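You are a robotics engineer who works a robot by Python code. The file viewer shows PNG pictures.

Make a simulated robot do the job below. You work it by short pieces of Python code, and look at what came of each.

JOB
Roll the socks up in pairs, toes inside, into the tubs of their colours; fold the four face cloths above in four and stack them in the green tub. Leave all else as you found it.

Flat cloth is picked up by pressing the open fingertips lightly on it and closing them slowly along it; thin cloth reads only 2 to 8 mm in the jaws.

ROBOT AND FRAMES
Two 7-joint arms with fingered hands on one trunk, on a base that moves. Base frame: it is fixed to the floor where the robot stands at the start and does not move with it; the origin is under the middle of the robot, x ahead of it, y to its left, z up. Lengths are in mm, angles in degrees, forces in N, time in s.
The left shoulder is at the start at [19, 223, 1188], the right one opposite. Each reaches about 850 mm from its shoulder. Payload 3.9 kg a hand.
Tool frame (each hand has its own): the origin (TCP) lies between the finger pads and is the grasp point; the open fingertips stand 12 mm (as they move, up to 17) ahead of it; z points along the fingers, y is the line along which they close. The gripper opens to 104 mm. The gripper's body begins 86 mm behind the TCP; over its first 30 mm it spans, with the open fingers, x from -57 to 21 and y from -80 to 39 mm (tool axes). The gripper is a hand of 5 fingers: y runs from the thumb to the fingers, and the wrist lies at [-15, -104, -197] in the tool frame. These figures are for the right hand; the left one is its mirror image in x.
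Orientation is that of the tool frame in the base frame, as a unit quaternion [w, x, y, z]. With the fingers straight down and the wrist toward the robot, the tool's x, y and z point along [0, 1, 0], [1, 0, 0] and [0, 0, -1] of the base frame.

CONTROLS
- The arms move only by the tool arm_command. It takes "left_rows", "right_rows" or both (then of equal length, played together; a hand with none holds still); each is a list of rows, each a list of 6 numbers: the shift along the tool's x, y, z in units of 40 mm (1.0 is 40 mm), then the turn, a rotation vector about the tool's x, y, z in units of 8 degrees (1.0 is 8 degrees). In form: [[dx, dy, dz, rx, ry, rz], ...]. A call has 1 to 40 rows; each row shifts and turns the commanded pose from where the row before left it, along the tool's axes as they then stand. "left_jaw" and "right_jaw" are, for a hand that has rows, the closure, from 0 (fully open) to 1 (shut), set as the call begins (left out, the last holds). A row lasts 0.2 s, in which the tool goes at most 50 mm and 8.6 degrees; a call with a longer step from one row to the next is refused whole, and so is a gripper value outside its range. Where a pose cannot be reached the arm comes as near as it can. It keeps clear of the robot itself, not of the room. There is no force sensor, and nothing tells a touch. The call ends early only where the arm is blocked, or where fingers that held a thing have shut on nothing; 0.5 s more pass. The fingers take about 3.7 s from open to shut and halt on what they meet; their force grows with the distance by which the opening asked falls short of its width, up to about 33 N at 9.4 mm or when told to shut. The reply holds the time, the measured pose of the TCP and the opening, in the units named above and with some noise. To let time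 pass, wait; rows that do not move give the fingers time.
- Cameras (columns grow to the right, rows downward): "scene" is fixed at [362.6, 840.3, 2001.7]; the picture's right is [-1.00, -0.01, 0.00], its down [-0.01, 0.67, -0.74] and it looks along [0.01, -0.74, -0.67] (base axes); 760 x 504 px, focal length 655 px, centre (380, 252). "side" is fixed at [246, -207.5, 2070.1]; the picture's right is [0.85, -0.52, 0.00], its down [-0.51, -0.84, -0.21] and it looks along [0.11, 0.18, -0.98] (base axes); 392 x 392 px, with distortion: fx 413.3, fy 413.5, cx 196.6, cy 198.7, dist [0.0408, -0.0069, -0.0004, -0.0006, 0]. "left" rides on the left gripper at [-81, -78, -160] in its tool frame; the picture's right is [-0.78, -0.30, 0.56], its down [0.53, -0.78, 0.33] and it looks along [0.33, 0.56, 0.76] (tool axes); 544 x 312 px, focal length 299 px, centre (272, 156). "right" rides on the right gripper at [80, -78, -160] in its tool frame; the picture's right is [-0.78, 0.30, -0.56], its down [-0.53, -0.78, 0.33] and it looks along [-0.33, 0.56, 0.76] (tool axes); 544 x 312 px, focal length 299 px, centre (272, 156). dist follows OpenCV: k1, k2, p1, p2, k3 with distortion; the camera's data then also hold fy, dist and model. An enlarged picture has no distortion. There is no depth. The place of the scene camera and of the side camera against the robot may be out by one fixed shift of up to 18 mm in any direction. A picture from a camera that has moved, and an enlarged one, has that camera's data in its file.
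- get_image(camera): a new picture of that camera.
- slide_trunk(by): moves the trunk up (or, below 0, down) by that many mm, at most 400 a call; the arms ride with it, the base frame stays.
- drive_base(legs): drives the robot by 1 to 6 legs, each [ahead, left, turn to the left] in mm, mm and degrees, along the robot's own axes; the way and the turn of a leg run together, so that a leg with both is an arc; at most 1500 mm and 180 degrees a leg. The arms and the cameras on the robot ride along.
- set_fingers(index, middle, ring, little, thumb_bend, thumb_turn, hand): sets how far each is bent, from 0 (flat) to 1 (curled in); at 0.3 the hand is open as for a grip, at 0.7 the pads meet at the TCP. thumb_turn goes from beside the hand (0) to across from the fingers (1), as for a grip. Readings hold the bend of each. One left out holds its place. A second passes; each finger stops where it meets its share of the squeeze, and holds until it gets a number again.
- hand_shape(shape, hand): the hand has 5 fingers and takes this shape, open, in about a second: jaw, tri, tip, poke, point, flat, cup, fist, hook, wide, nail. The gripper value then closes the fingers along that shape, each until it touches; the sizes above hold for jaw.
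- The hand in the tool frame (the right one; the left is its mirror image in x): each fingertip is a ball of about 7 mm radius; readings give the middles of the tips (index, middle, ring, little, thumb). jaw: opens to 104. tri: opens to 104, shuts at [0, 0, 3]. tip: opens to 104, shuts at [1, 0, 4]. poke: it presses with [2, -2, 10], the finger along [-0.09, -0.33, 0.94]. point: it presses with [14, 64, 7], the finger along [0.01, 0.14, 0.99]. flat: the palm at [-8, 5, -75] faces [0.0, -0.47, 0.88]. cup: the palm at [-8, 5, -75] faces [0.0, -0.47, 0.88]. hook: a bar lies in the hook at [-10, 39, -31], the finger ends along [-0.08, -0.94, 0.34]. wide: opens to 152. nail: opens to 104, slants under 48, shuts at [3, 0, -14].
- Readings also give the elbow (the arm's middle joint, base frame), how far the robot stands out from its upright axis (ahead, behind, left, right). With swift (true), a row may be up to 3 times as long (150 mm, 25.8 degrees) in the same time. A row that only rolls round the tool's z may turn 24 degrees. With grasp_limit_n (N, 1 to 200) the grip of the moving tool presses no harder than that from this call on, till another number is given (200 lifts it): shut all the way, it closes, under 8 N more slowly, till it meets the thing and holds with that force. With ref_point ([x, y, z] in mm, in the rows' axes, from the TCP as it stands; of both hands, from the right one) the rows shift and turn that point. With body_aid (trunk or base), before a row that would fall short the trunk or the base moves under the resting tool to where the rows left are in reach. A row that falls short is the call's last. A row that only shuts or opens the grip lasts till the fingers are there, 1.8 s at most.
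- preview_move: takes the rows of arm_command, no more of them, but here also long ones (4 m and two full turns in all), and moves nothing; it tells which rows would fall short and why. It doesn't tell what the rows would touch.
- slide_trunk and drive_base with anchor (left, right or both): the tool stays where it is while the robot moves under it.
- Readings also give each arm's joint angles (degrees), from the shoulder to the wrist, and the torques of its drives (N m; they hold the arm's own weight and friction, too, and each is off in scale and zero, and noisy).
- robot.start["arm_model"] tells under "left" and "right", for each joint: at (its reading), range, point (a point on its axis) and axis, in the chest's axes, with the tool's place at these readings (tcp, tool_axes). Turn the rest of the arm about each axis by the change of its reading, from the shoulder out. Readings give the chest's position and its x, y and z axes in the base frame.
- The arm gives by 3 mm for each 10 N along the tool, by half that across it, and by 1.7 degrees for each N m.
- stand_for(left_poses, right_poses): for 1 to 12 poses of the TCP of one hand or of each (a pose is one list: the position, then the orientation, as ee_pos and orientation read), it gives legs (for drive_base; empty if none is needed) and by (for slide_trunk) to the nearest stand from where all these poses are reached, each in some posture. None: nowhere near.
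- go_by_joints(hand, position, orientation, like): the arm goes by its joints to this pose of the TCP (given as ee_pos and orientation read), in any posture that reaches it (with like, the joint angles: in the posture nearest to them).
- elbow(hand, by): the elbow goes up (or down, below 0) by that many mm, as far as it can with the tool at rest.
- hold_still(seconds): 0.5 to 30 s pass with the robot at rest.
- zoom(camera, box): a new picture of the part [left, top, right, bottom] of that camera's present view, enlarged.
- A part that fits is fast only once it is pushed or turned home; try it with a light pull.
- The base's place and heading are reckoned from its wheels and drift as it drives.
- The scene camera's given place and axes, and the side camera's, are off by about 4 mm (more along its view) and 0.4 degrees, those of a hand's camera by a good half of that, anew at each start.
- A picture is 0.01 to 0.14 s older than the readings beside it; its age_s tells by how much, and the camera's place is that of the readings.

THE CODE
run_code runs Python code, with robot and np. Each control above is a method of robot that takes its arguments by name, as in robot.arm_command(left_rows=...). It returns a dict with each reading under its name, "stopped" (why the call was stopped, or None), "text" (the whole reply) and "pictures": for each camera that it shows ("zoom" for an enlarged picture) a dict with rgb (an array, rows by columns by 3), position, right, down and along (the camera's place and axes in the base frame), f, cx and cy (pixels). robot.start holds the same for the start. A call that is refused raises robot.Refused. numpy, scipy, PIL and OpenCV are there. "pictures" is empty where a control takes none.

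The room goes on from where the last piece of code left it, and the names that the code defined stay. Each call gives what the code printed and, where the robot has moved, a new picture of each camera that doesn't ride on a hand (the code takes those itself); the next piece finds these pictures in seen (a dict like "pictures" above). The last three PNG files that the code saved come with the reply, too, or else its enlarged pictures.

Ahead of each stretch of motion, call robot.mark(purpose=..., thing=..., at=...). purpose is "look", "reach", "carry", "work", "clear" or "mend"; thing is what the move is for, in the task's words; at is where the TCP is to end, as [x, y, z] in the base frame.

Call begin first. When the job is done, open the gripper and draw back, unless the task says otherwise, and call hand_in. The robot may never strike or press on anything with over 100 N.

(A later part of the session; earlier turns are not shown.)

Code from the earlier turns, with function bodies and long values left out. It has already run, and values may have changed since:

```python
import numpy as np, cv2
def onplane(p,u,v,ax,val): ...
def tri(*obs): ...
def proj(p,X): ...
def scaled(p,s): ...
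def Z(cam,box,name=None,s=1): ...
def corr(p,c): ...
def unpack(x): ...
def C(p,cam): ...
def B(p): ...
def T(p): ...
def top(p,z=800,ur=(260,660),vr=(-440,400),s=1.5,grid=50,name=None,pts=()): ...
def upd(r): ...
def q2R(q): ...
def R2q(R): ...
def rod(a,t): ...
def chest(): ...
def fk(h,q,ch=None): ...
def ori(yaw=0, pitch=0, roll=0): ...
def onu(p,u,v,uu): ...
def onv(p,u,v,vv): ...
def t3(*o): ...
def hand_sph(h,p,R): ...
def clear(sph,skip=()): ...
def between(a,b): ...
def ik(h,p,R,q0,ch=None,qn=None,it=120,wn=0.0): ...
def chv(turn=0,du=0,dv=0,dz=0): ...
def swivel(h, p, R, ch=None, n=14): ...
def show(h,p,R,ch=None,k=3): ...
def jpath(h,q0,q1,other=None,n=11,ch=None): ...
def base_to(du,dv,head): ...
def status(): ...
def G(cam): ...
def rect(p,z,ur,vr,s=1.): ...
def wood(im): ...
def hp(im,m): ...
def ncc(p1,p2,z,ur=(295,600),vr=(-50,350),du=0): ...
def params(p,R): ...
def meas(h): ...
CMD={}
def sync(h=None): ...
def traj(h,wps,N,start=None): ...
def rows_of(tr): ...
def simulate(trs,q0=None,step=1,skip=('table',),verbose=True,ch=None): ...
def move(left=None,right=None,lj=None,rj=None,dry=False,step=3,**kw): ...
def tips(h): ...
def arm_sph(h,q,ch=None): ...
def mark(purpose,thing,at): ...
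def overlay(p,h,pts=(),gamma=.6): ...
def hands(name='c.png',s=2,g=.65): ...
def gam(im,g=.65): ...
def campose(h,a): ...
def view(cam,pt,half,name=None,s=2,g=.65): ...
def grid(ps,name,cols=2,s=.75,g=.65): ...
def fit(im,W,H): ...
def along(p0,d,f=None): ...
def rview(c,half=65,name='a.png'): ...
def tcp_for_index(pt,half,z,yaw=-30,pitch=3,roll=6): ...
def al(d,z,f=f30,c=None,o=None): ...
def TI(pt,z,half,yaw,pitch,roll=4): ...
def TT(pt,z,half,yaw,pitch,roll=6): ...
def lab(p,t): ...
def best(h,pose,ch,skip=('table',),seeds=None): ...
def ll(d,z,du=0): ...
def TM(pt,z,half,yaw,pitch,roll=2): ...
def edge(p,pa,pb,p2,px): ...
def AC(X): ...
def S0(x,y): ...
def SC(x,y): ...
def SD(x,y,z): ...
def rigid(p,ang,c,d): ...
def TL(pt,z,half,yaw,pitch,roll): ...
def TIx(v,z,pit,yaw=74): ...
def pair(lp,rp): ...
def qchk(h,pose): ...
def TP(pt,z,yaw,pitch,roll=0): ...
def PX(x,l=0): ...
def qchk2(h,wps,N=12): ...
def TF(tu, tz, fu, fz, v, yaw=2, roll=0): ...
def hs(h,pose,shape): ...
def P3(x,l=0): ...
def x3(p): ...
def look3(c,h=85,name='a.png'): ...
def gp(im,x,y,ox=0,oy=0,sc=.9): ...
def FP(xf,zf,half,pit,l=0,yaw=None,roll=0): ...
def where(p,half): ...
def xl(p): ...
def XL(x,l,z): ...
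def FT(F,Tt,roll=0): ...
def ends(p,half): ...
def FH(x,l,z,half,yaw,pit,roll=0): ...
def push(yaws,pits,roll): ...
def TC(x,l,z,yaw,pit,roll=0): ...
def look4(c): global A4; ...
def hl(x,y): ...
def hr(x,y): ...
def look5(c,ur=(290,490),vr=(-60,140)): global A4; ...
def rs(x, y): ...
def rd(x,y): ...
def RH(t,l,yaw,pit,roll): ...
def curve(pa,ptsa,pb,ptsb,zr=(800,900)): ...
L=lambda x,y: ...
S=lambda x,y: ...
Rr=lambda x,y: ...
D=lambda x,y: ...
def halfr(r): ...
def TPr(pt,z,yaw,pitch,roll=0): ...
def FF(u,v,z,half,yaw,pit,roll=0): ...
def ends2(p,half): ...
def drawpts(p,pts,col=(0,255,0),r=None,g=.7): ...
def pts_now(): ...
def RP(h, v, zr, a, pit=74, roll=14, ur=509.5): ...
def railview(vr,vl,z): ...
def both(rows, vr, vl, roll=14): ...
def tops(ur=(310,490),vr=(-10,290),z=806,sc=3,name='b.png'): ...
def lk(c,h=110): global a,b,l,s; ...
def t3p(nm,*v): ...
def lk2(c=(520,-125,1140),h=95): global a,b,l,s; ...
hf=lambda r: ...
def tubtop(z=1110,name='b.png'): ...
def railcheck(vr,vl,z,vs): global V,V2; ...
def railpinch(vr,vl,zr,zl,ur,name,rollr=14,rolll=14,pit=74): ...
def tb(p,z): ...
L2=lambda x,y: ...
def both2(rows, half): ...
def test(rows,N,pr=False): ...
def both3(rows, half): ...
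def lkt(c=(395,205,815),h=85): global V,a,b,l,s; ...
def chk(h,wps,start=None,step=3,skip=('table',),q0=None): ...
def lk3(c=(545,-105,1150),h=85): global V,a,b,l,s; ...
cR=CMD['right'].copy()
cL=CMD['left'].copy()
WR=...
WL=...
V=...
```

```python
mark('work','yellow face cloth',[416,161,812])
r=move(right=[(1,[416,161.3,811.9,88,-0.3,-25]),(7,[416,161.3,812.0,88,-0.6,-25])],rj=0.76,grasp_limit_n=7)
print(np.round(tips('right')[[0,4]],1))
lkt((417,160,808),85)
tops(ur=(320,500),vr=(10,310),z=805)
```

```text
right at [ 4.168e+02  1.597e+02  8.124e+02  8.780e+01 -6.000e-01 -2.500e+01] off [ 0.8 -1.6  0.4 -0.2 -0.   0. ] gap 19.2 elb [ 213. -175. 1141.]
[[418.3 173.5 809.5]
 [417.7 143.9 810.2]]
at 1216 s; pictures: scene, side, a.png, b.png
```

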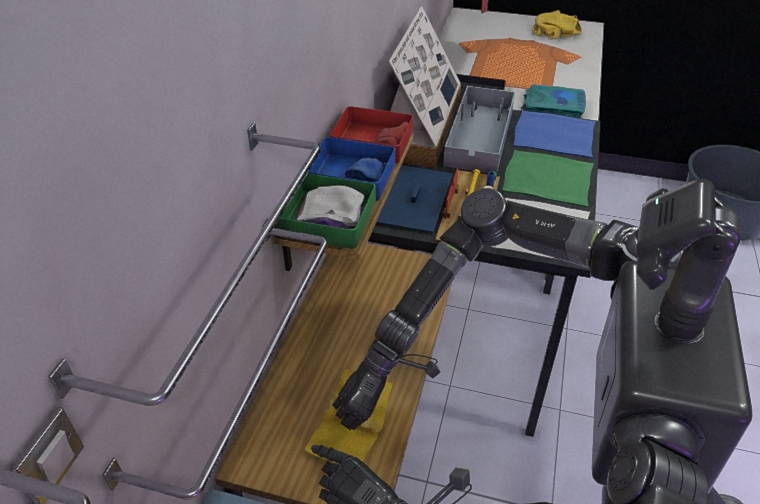

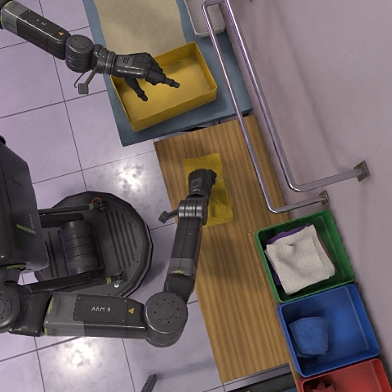

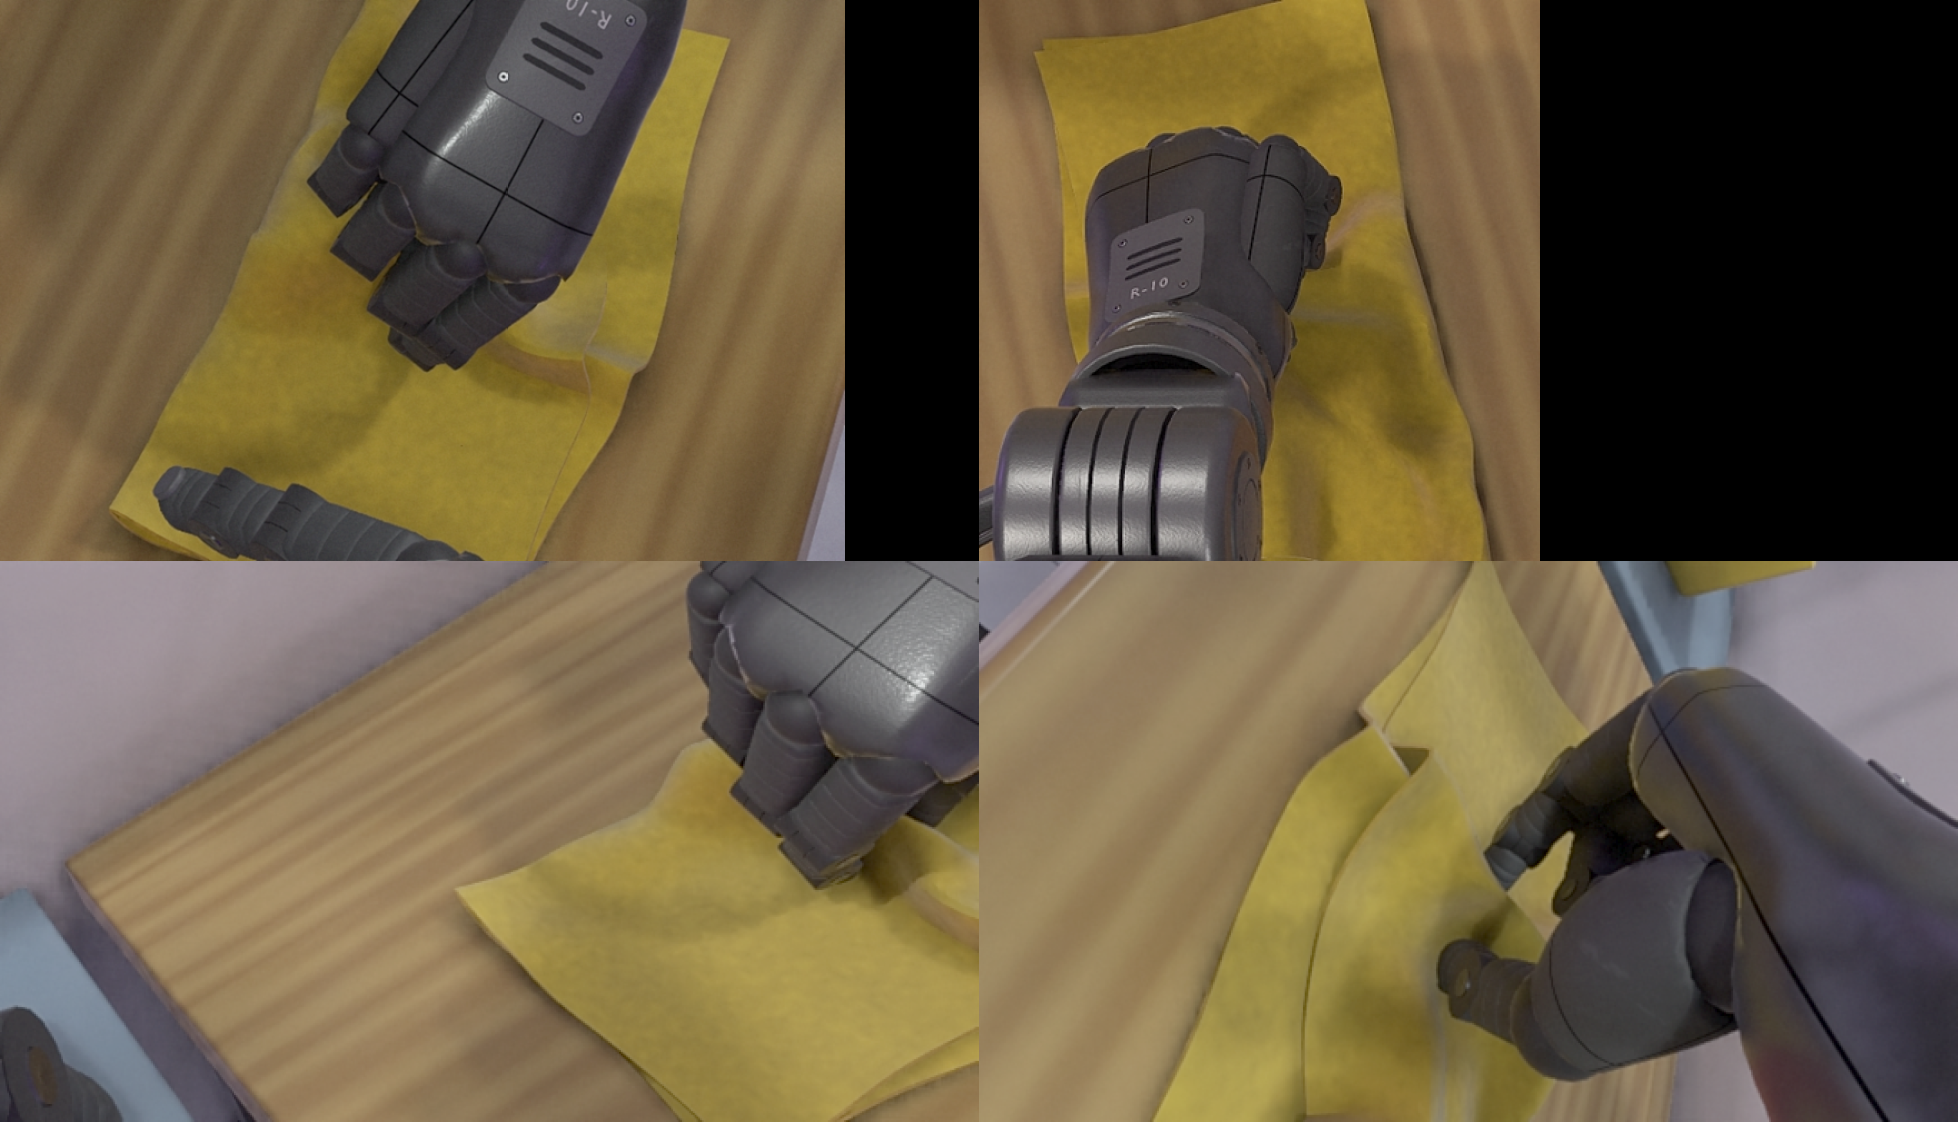

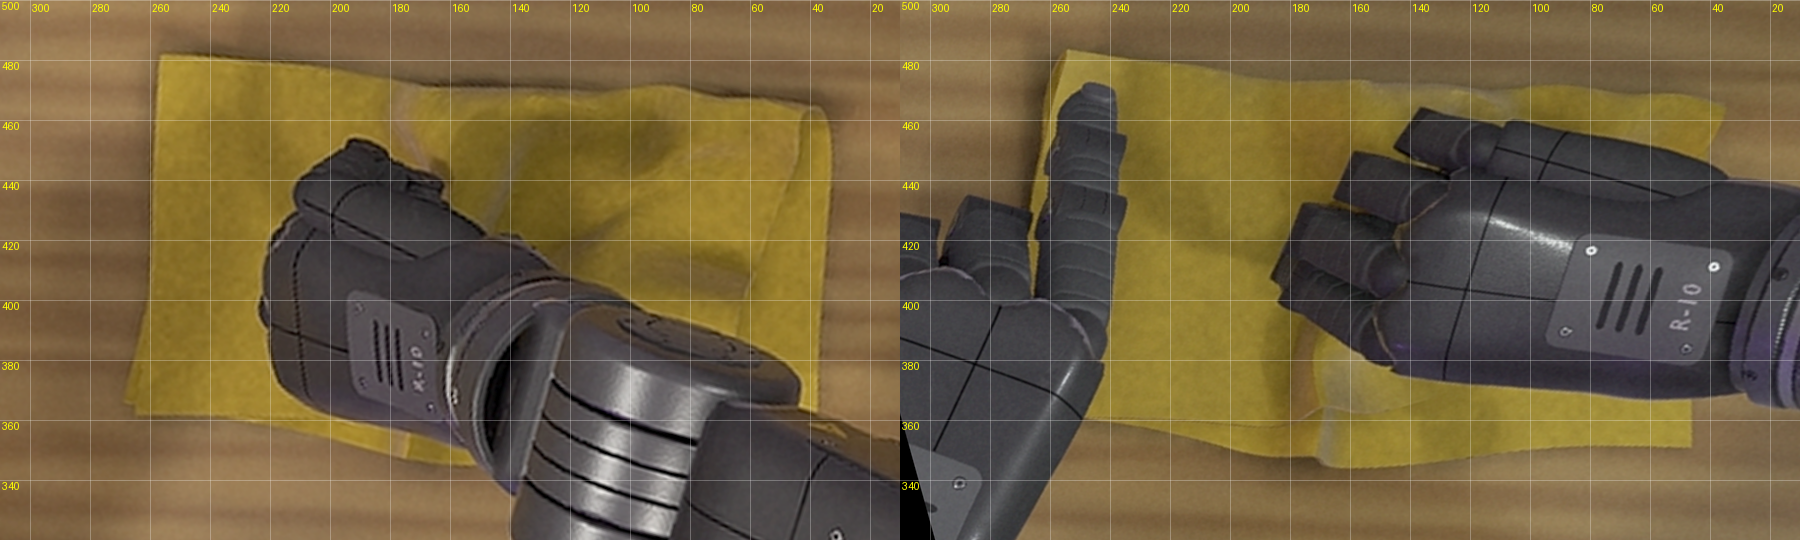

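```python
mark('mend','yellow face cloth',[416,150,811])
r=move(right=[(1,[416,159.5,812.0,88,-0.6,-25]),(4,[416,150.5,811.9,88,-0.5,-25]),(5,[416,150,811.9,88,-0.4,-25]),(7,[416,150,810.8,88,1.5,-25])],rj=0.64)
print(np.round(tips('right')[[0,4]],1))
lkt((417,150,808),85)
tops(ur=(320,500),vr=(10,310),z=805)
```

```text
right at [417.1 147.9 812.2  87.9   1.2 -24.9] off [ 1.1 -2.1  1.4 -0.1 -0.3  0.1] gap 30.2 elb [ 208. -188. 1142.]
[[419.1 170.4 809.4]
 [416.4 128.6 809.2]]
at 1219 s; pictures: scene, side, a.png, b.png
```

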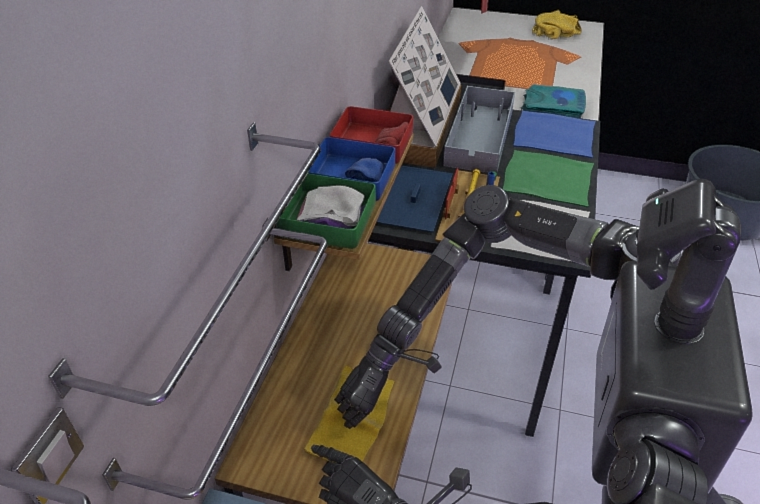

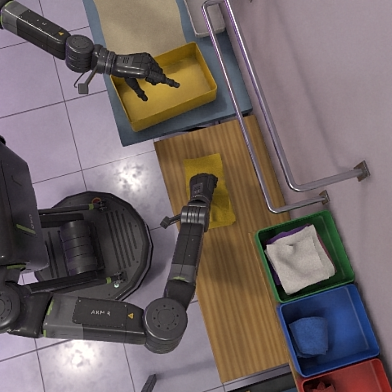

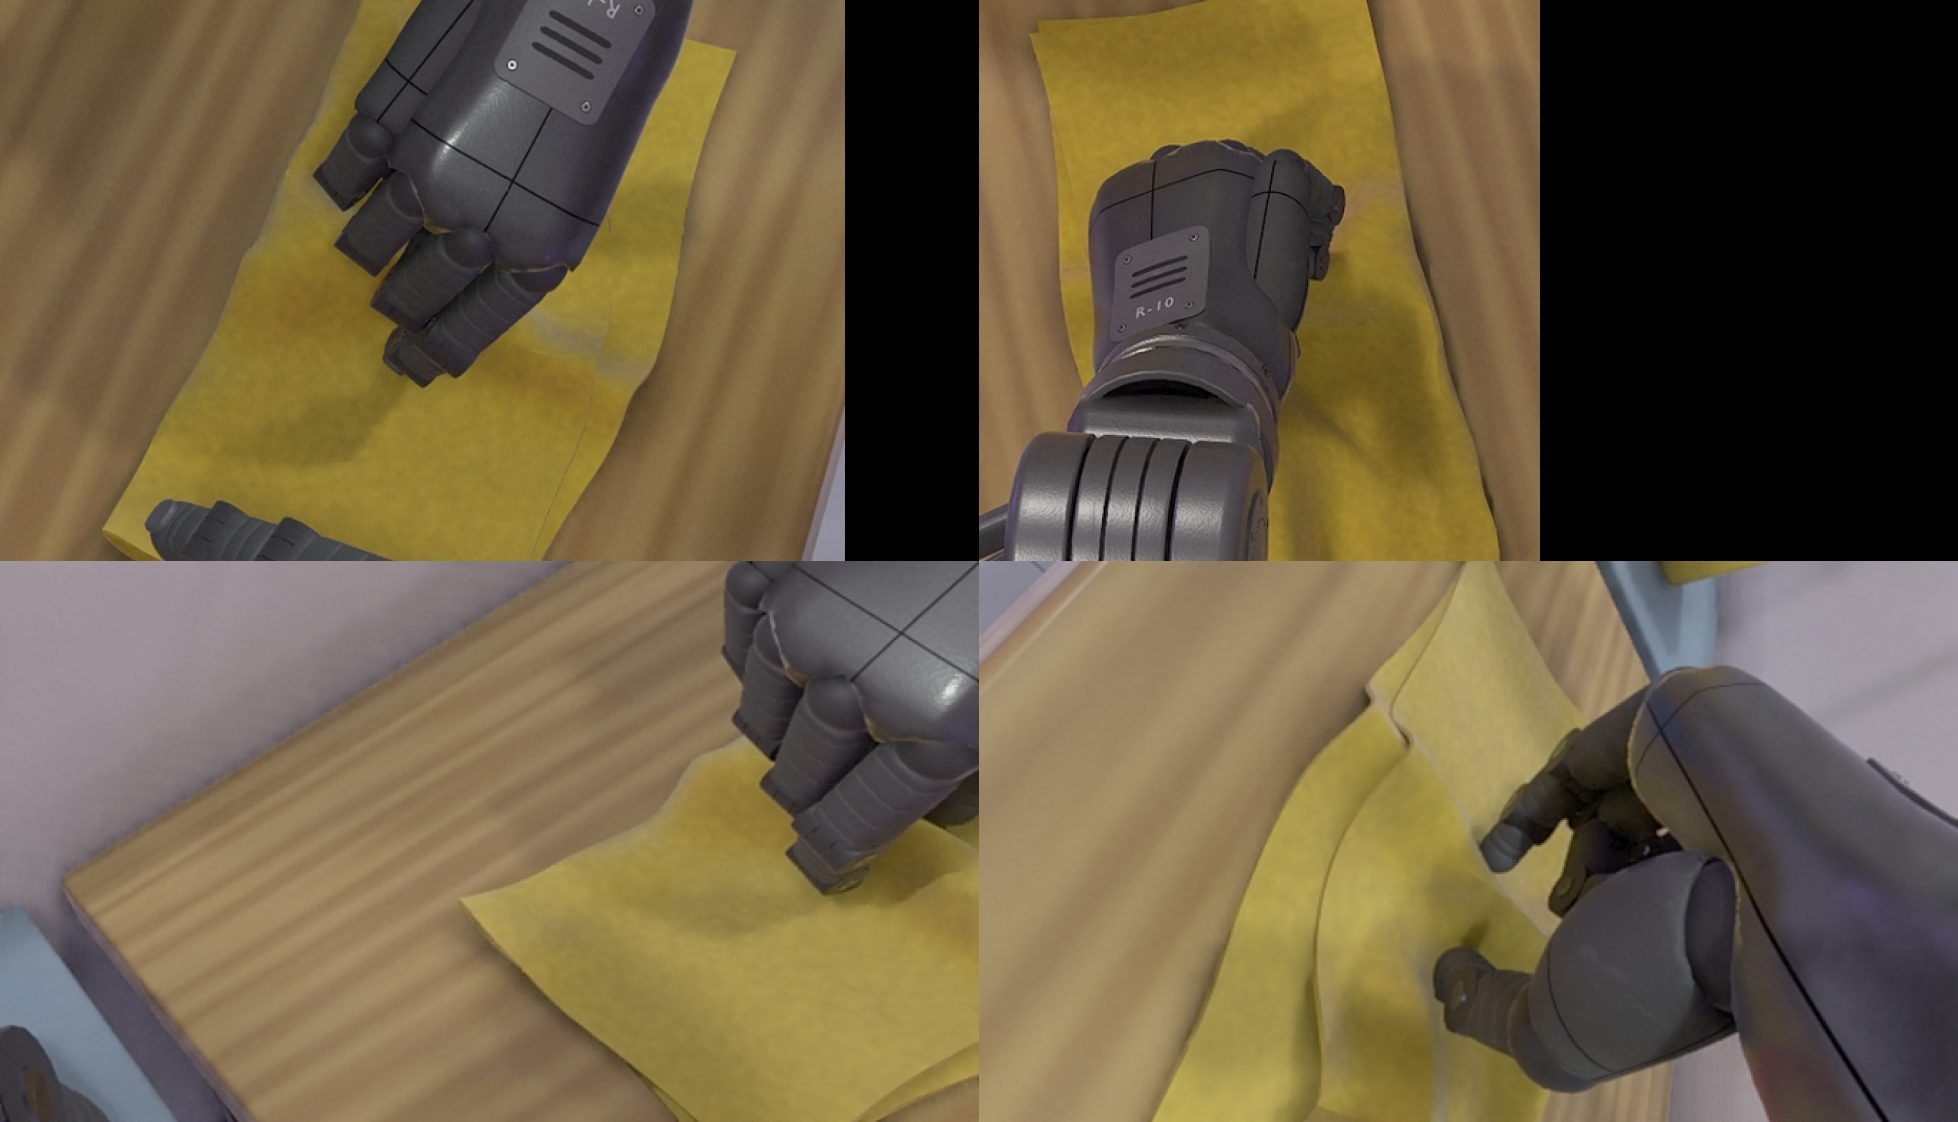

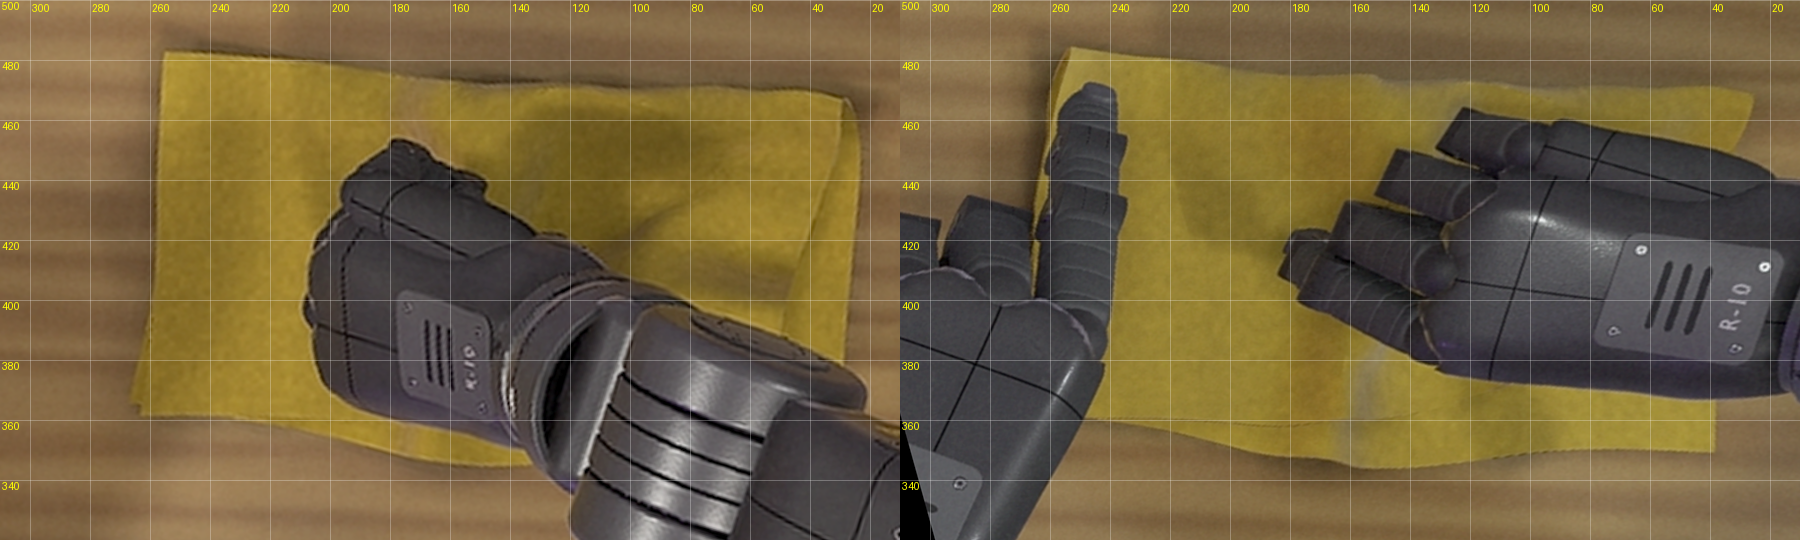

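```python
mark('work','yellow face cloth',[416,150,812])
r=move(right=[(4,[416,150,811.1,88,1.0,-25]),(9,[416,150,812.0,88,0.3,-25]),(12,[416,150,812.4,88,0,-25])],rj=1,grasp_limit_n=7)
print(np.round(tips('right')[[0,4]],1))
lkt((417,150,812),85)
tops(ur=(320,500),vr=(10,310),z=805)
```

```text
right at [ 4.175e+02  1.483e+02  8.129e+02  8.790e+01  1.000e-01 -2.510e+01] off [ 1.5 -1.7  0.5 -0.1  0.1 -0.1] gap 15.1 elb [ 208. -186. 1142.]
[[417.5 157.8 810. ]
 [417.1 142.3 811.8]]
at 1224 s; pictures: scene, side, a.png, b.png
```

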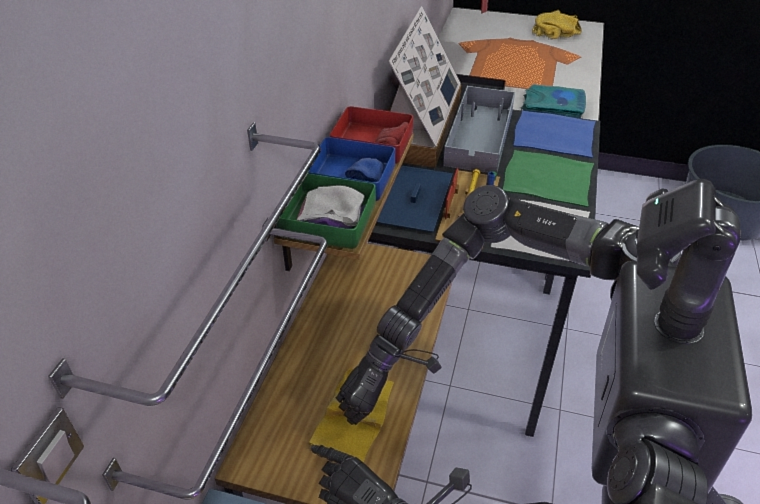

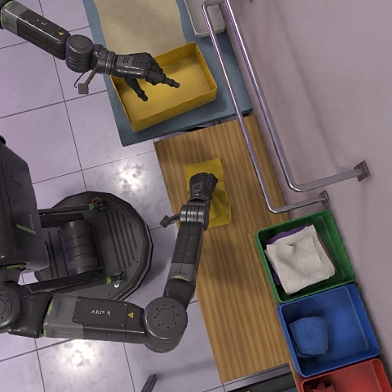

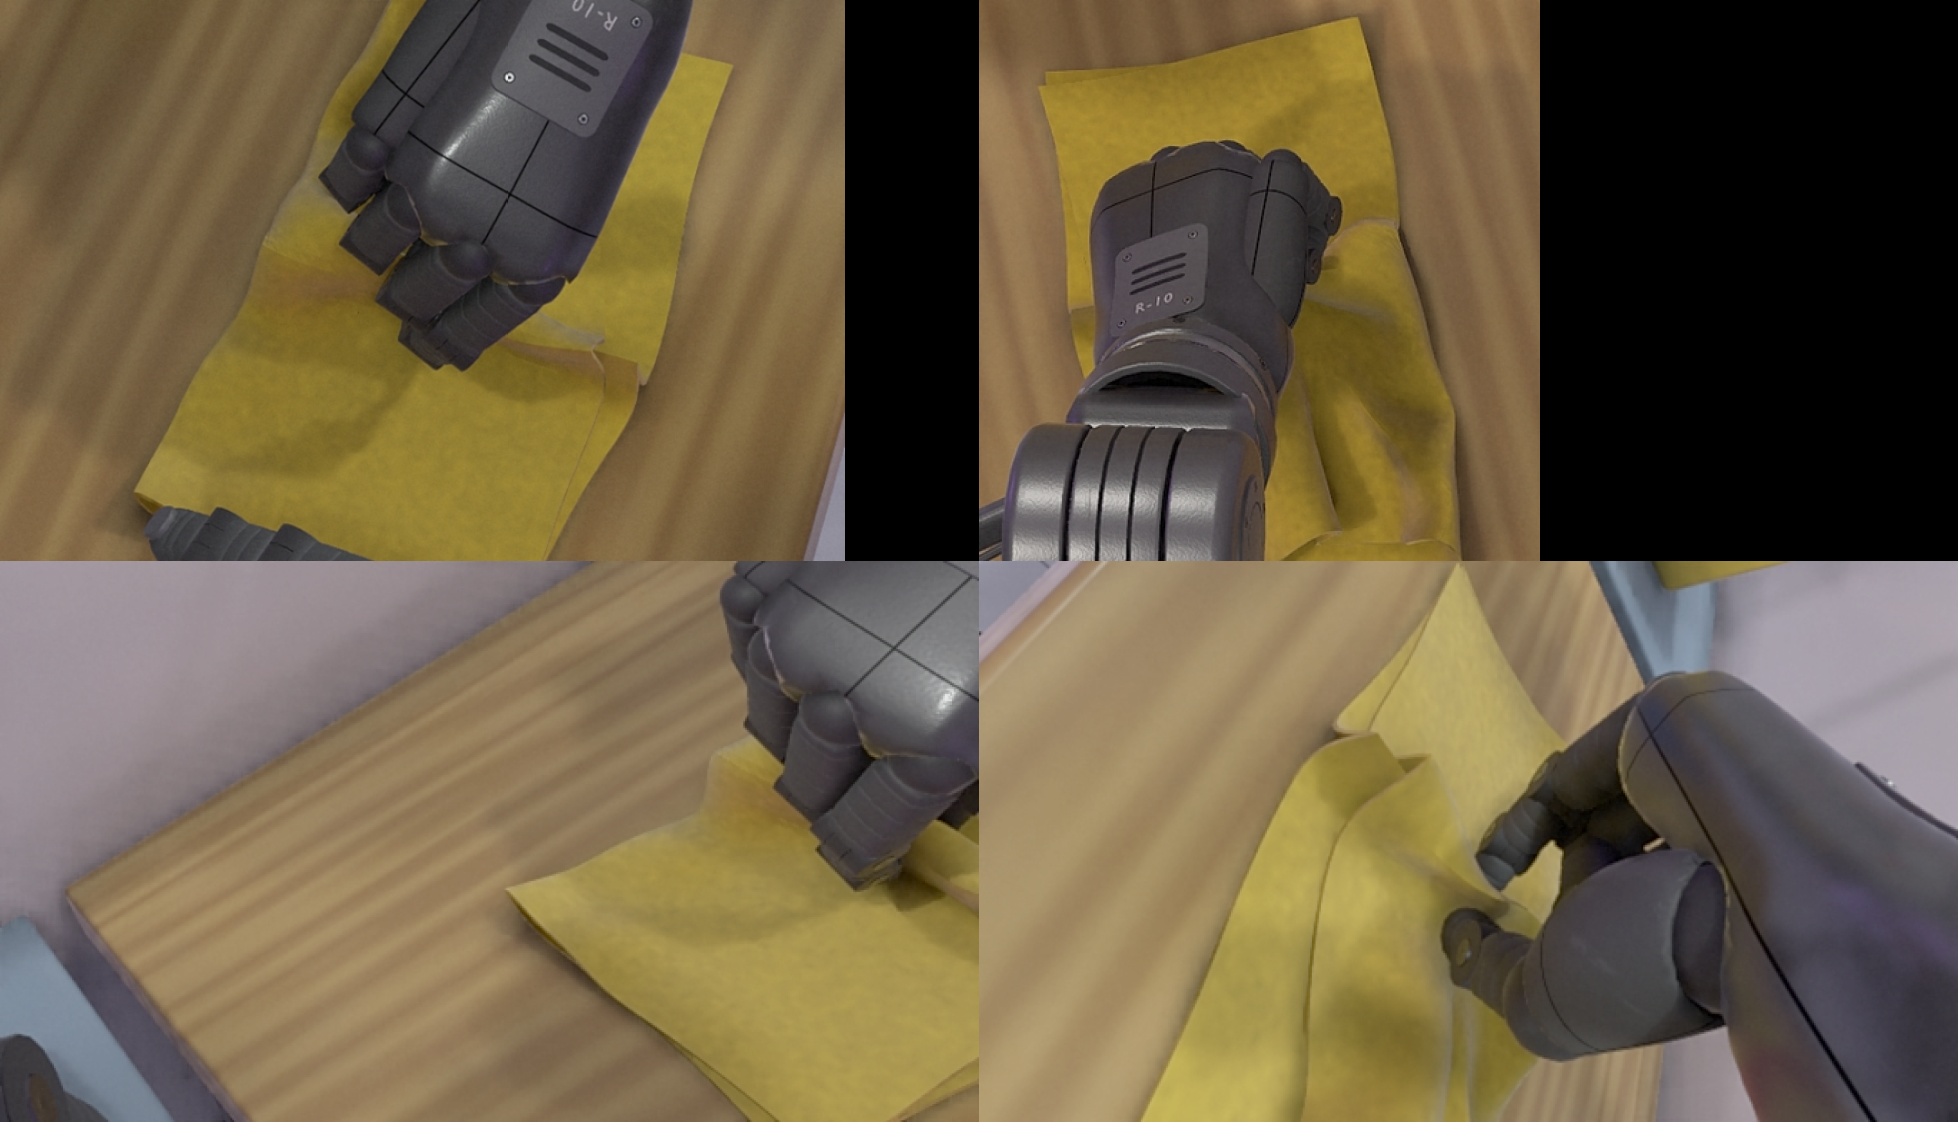

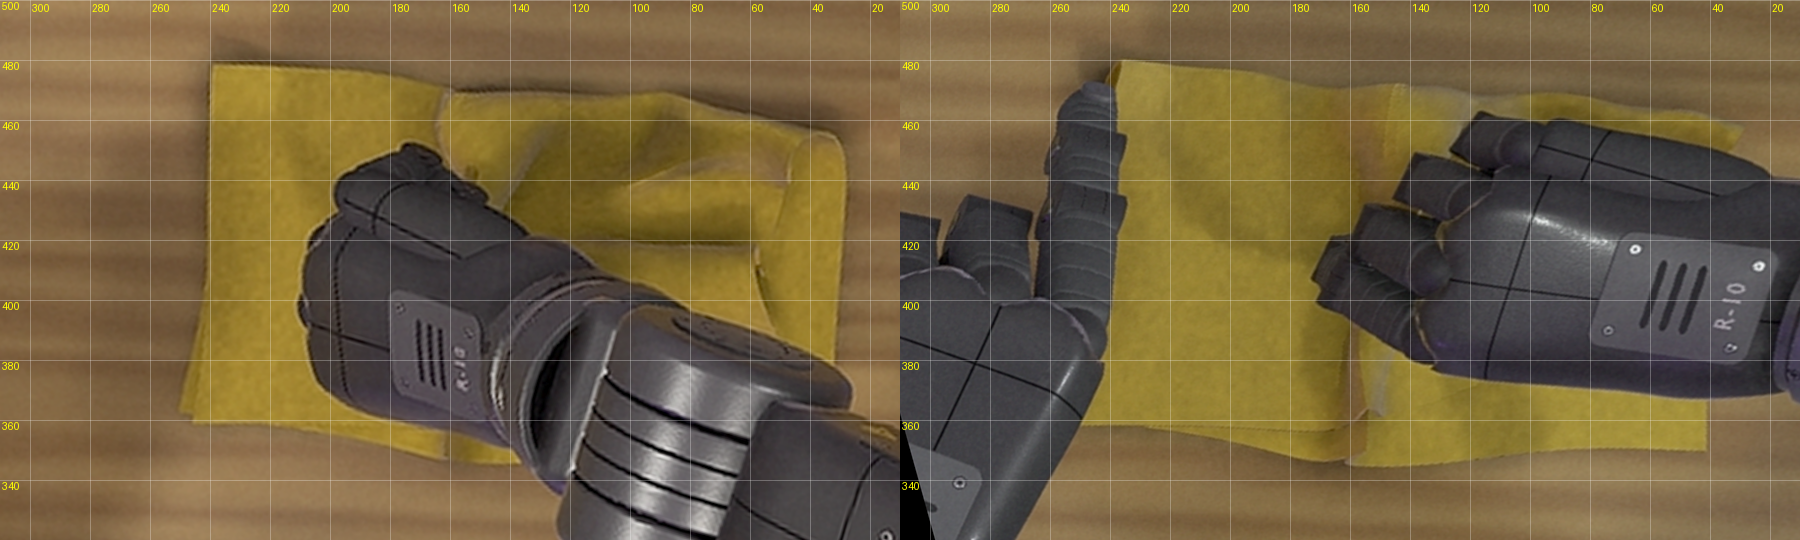

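```python
mark('mend','yellow face cloth',[416,126,811])
r=move(right=[(1,[416,149,812.0,88,0.4,-25]),(5,[416,138.5,811.3,88,1.0,-25]),(9,[416,127.5,811.1,88,1.0,-25]),(11,[416,126,811.1,88,0.8,-25])],rj=0.48)
print(np.round(tips('right')[[0,4]],1))
lkt((417,125,808),95)
tops(ur=(320,500),vr=(-20,280),z=805)
```

```text
right at [ 4.173e+02  1.241e+02  8.126e+02  8.790e+01  7.000e-01 -2.480e+01] off [ 1.3 -1.9  1.5 -0.1 -0.1  0.2] gap 54.2 elb [ 203. -201. 1152.]
[[419.6 158.4 809.9]
 [418.3  89.5 809.7]]
at 1228 s; pictures: scene, side, a.png, b.png
```

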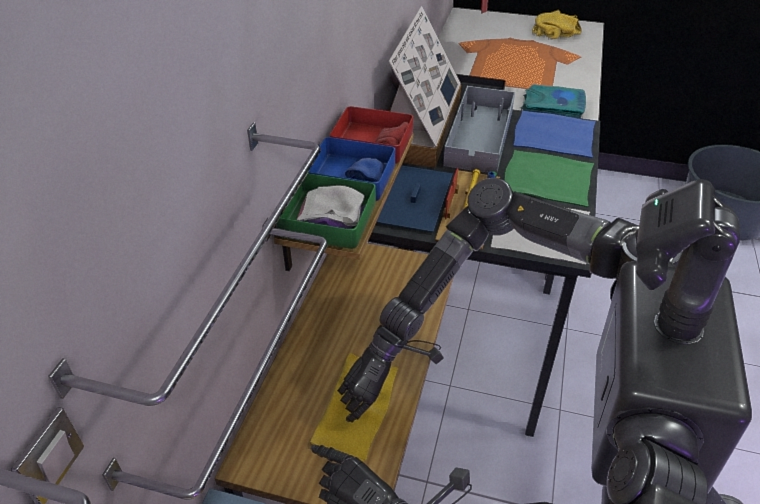

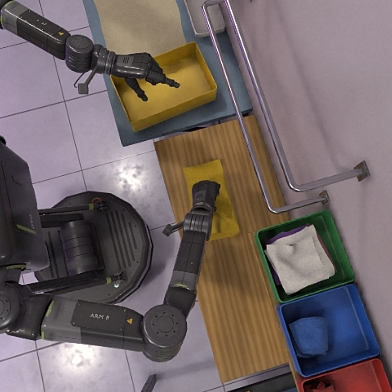

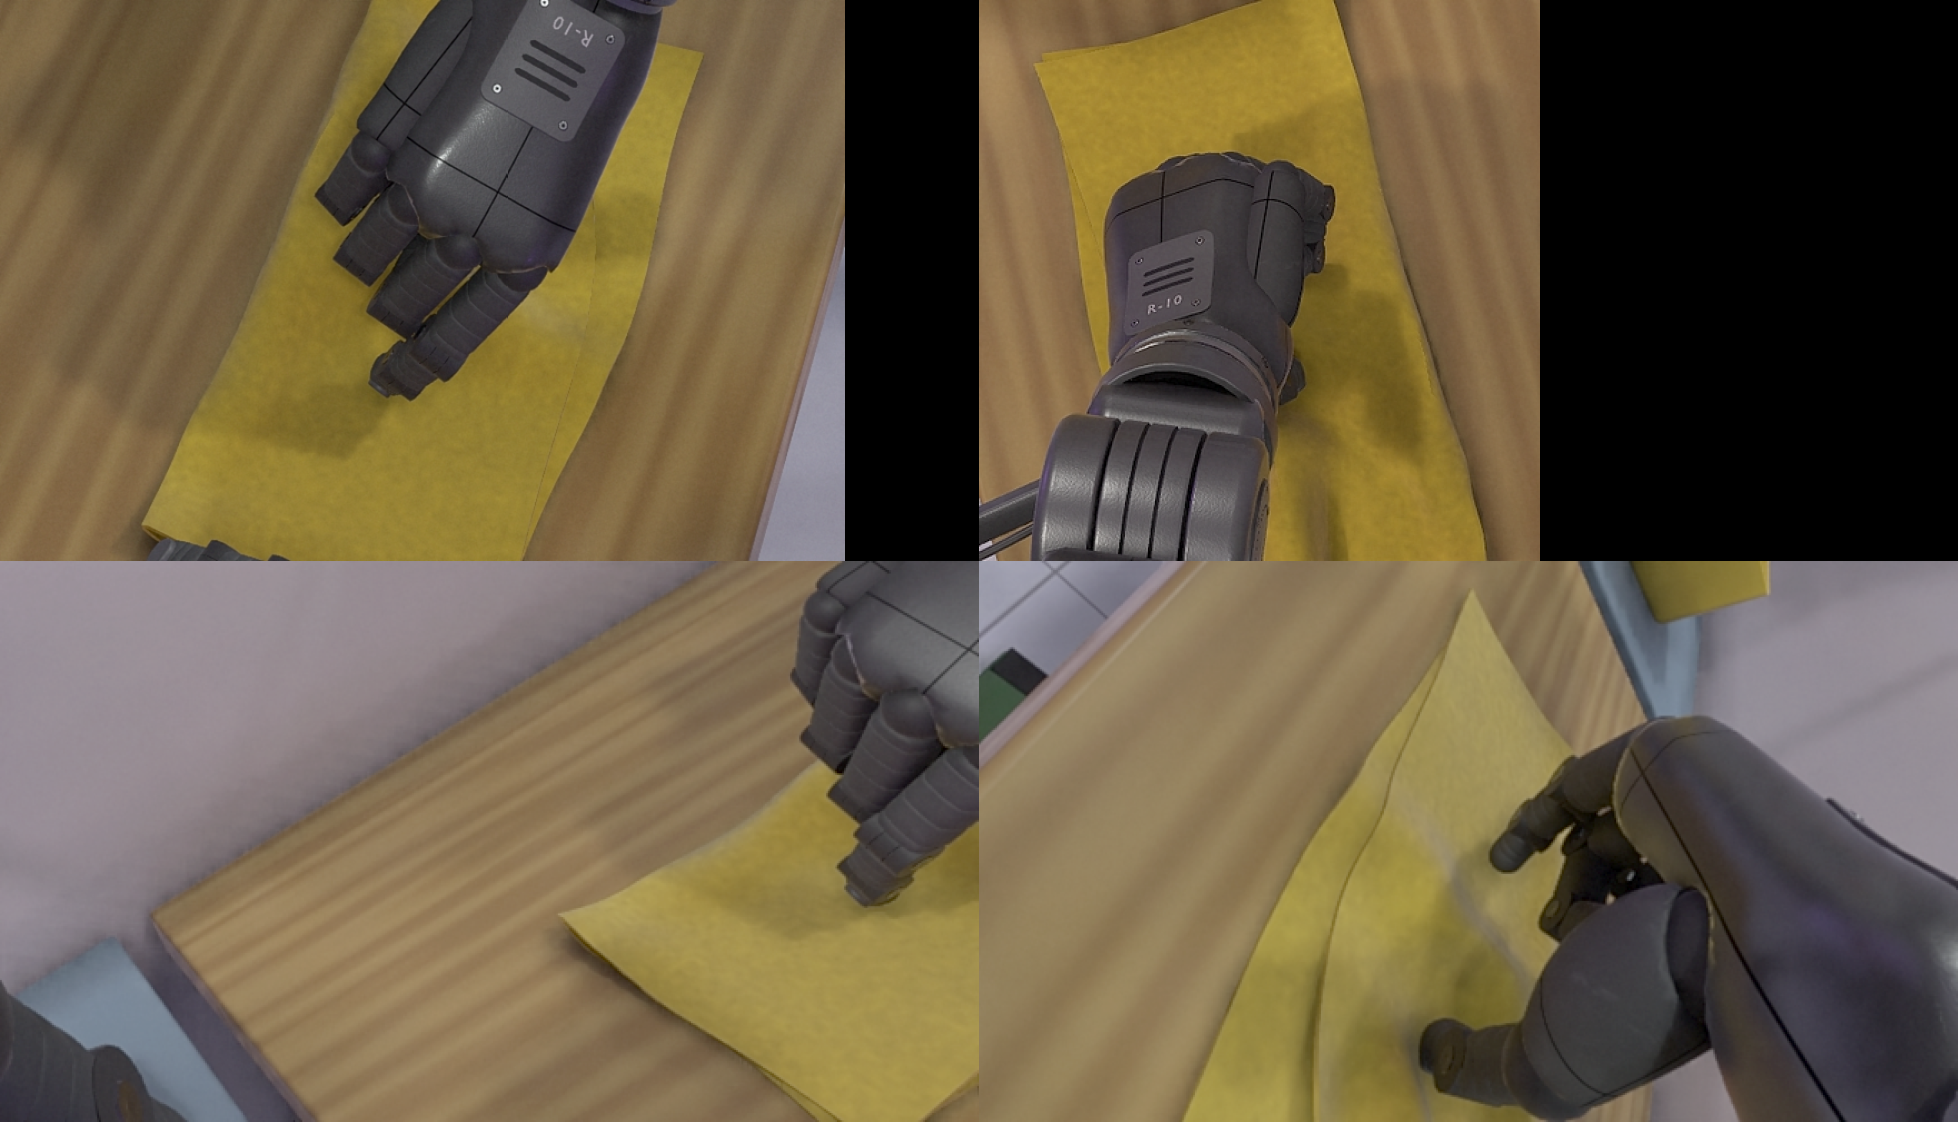

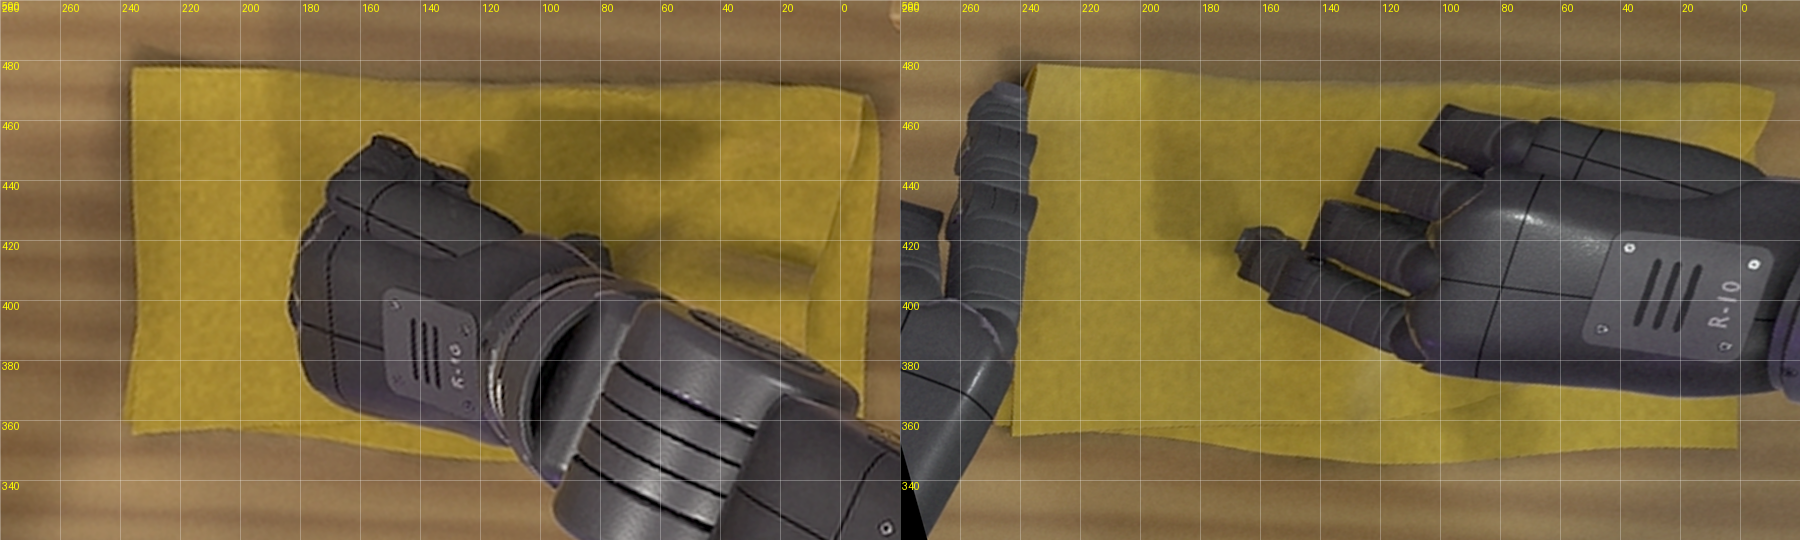

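```python
mark('work','yellow face cloth',[416,99,812])
r=move(right=[(1,[416,125.5,811.4,88,0.4,-25]),(7,[415.6,113.5,811.5,88,0.3,-25]),(13,[415.2,102,811.8,88,0.2,-25]),(15,[415.1,99.5,812.1,88,0.2,-25]),(17,[415.1,99.3,812.3,88,0.2,-25])],rj=1,grasp_limit_n=7.5)
print(np.round(tips('right')[[0,4]],1))
lkt((417,100,812),85)
tops(ur=(320,500),vr=(-40,260),z=805)
```

```text
right at [ 4.161e+02  9.750e+01  8.136e+02  8.780e+01  4.000e-01 -2.480e+01] off [ 1.  -1.8  1.3 -0.2  0.2  0.2] gap 0.0 elb [ 194. -220. 1155.]
[[415.8 102.2 807.7]
 [417.6  87.2 809.9]]
at 1233 s; pictures: scene, side, a.png, b.png
```

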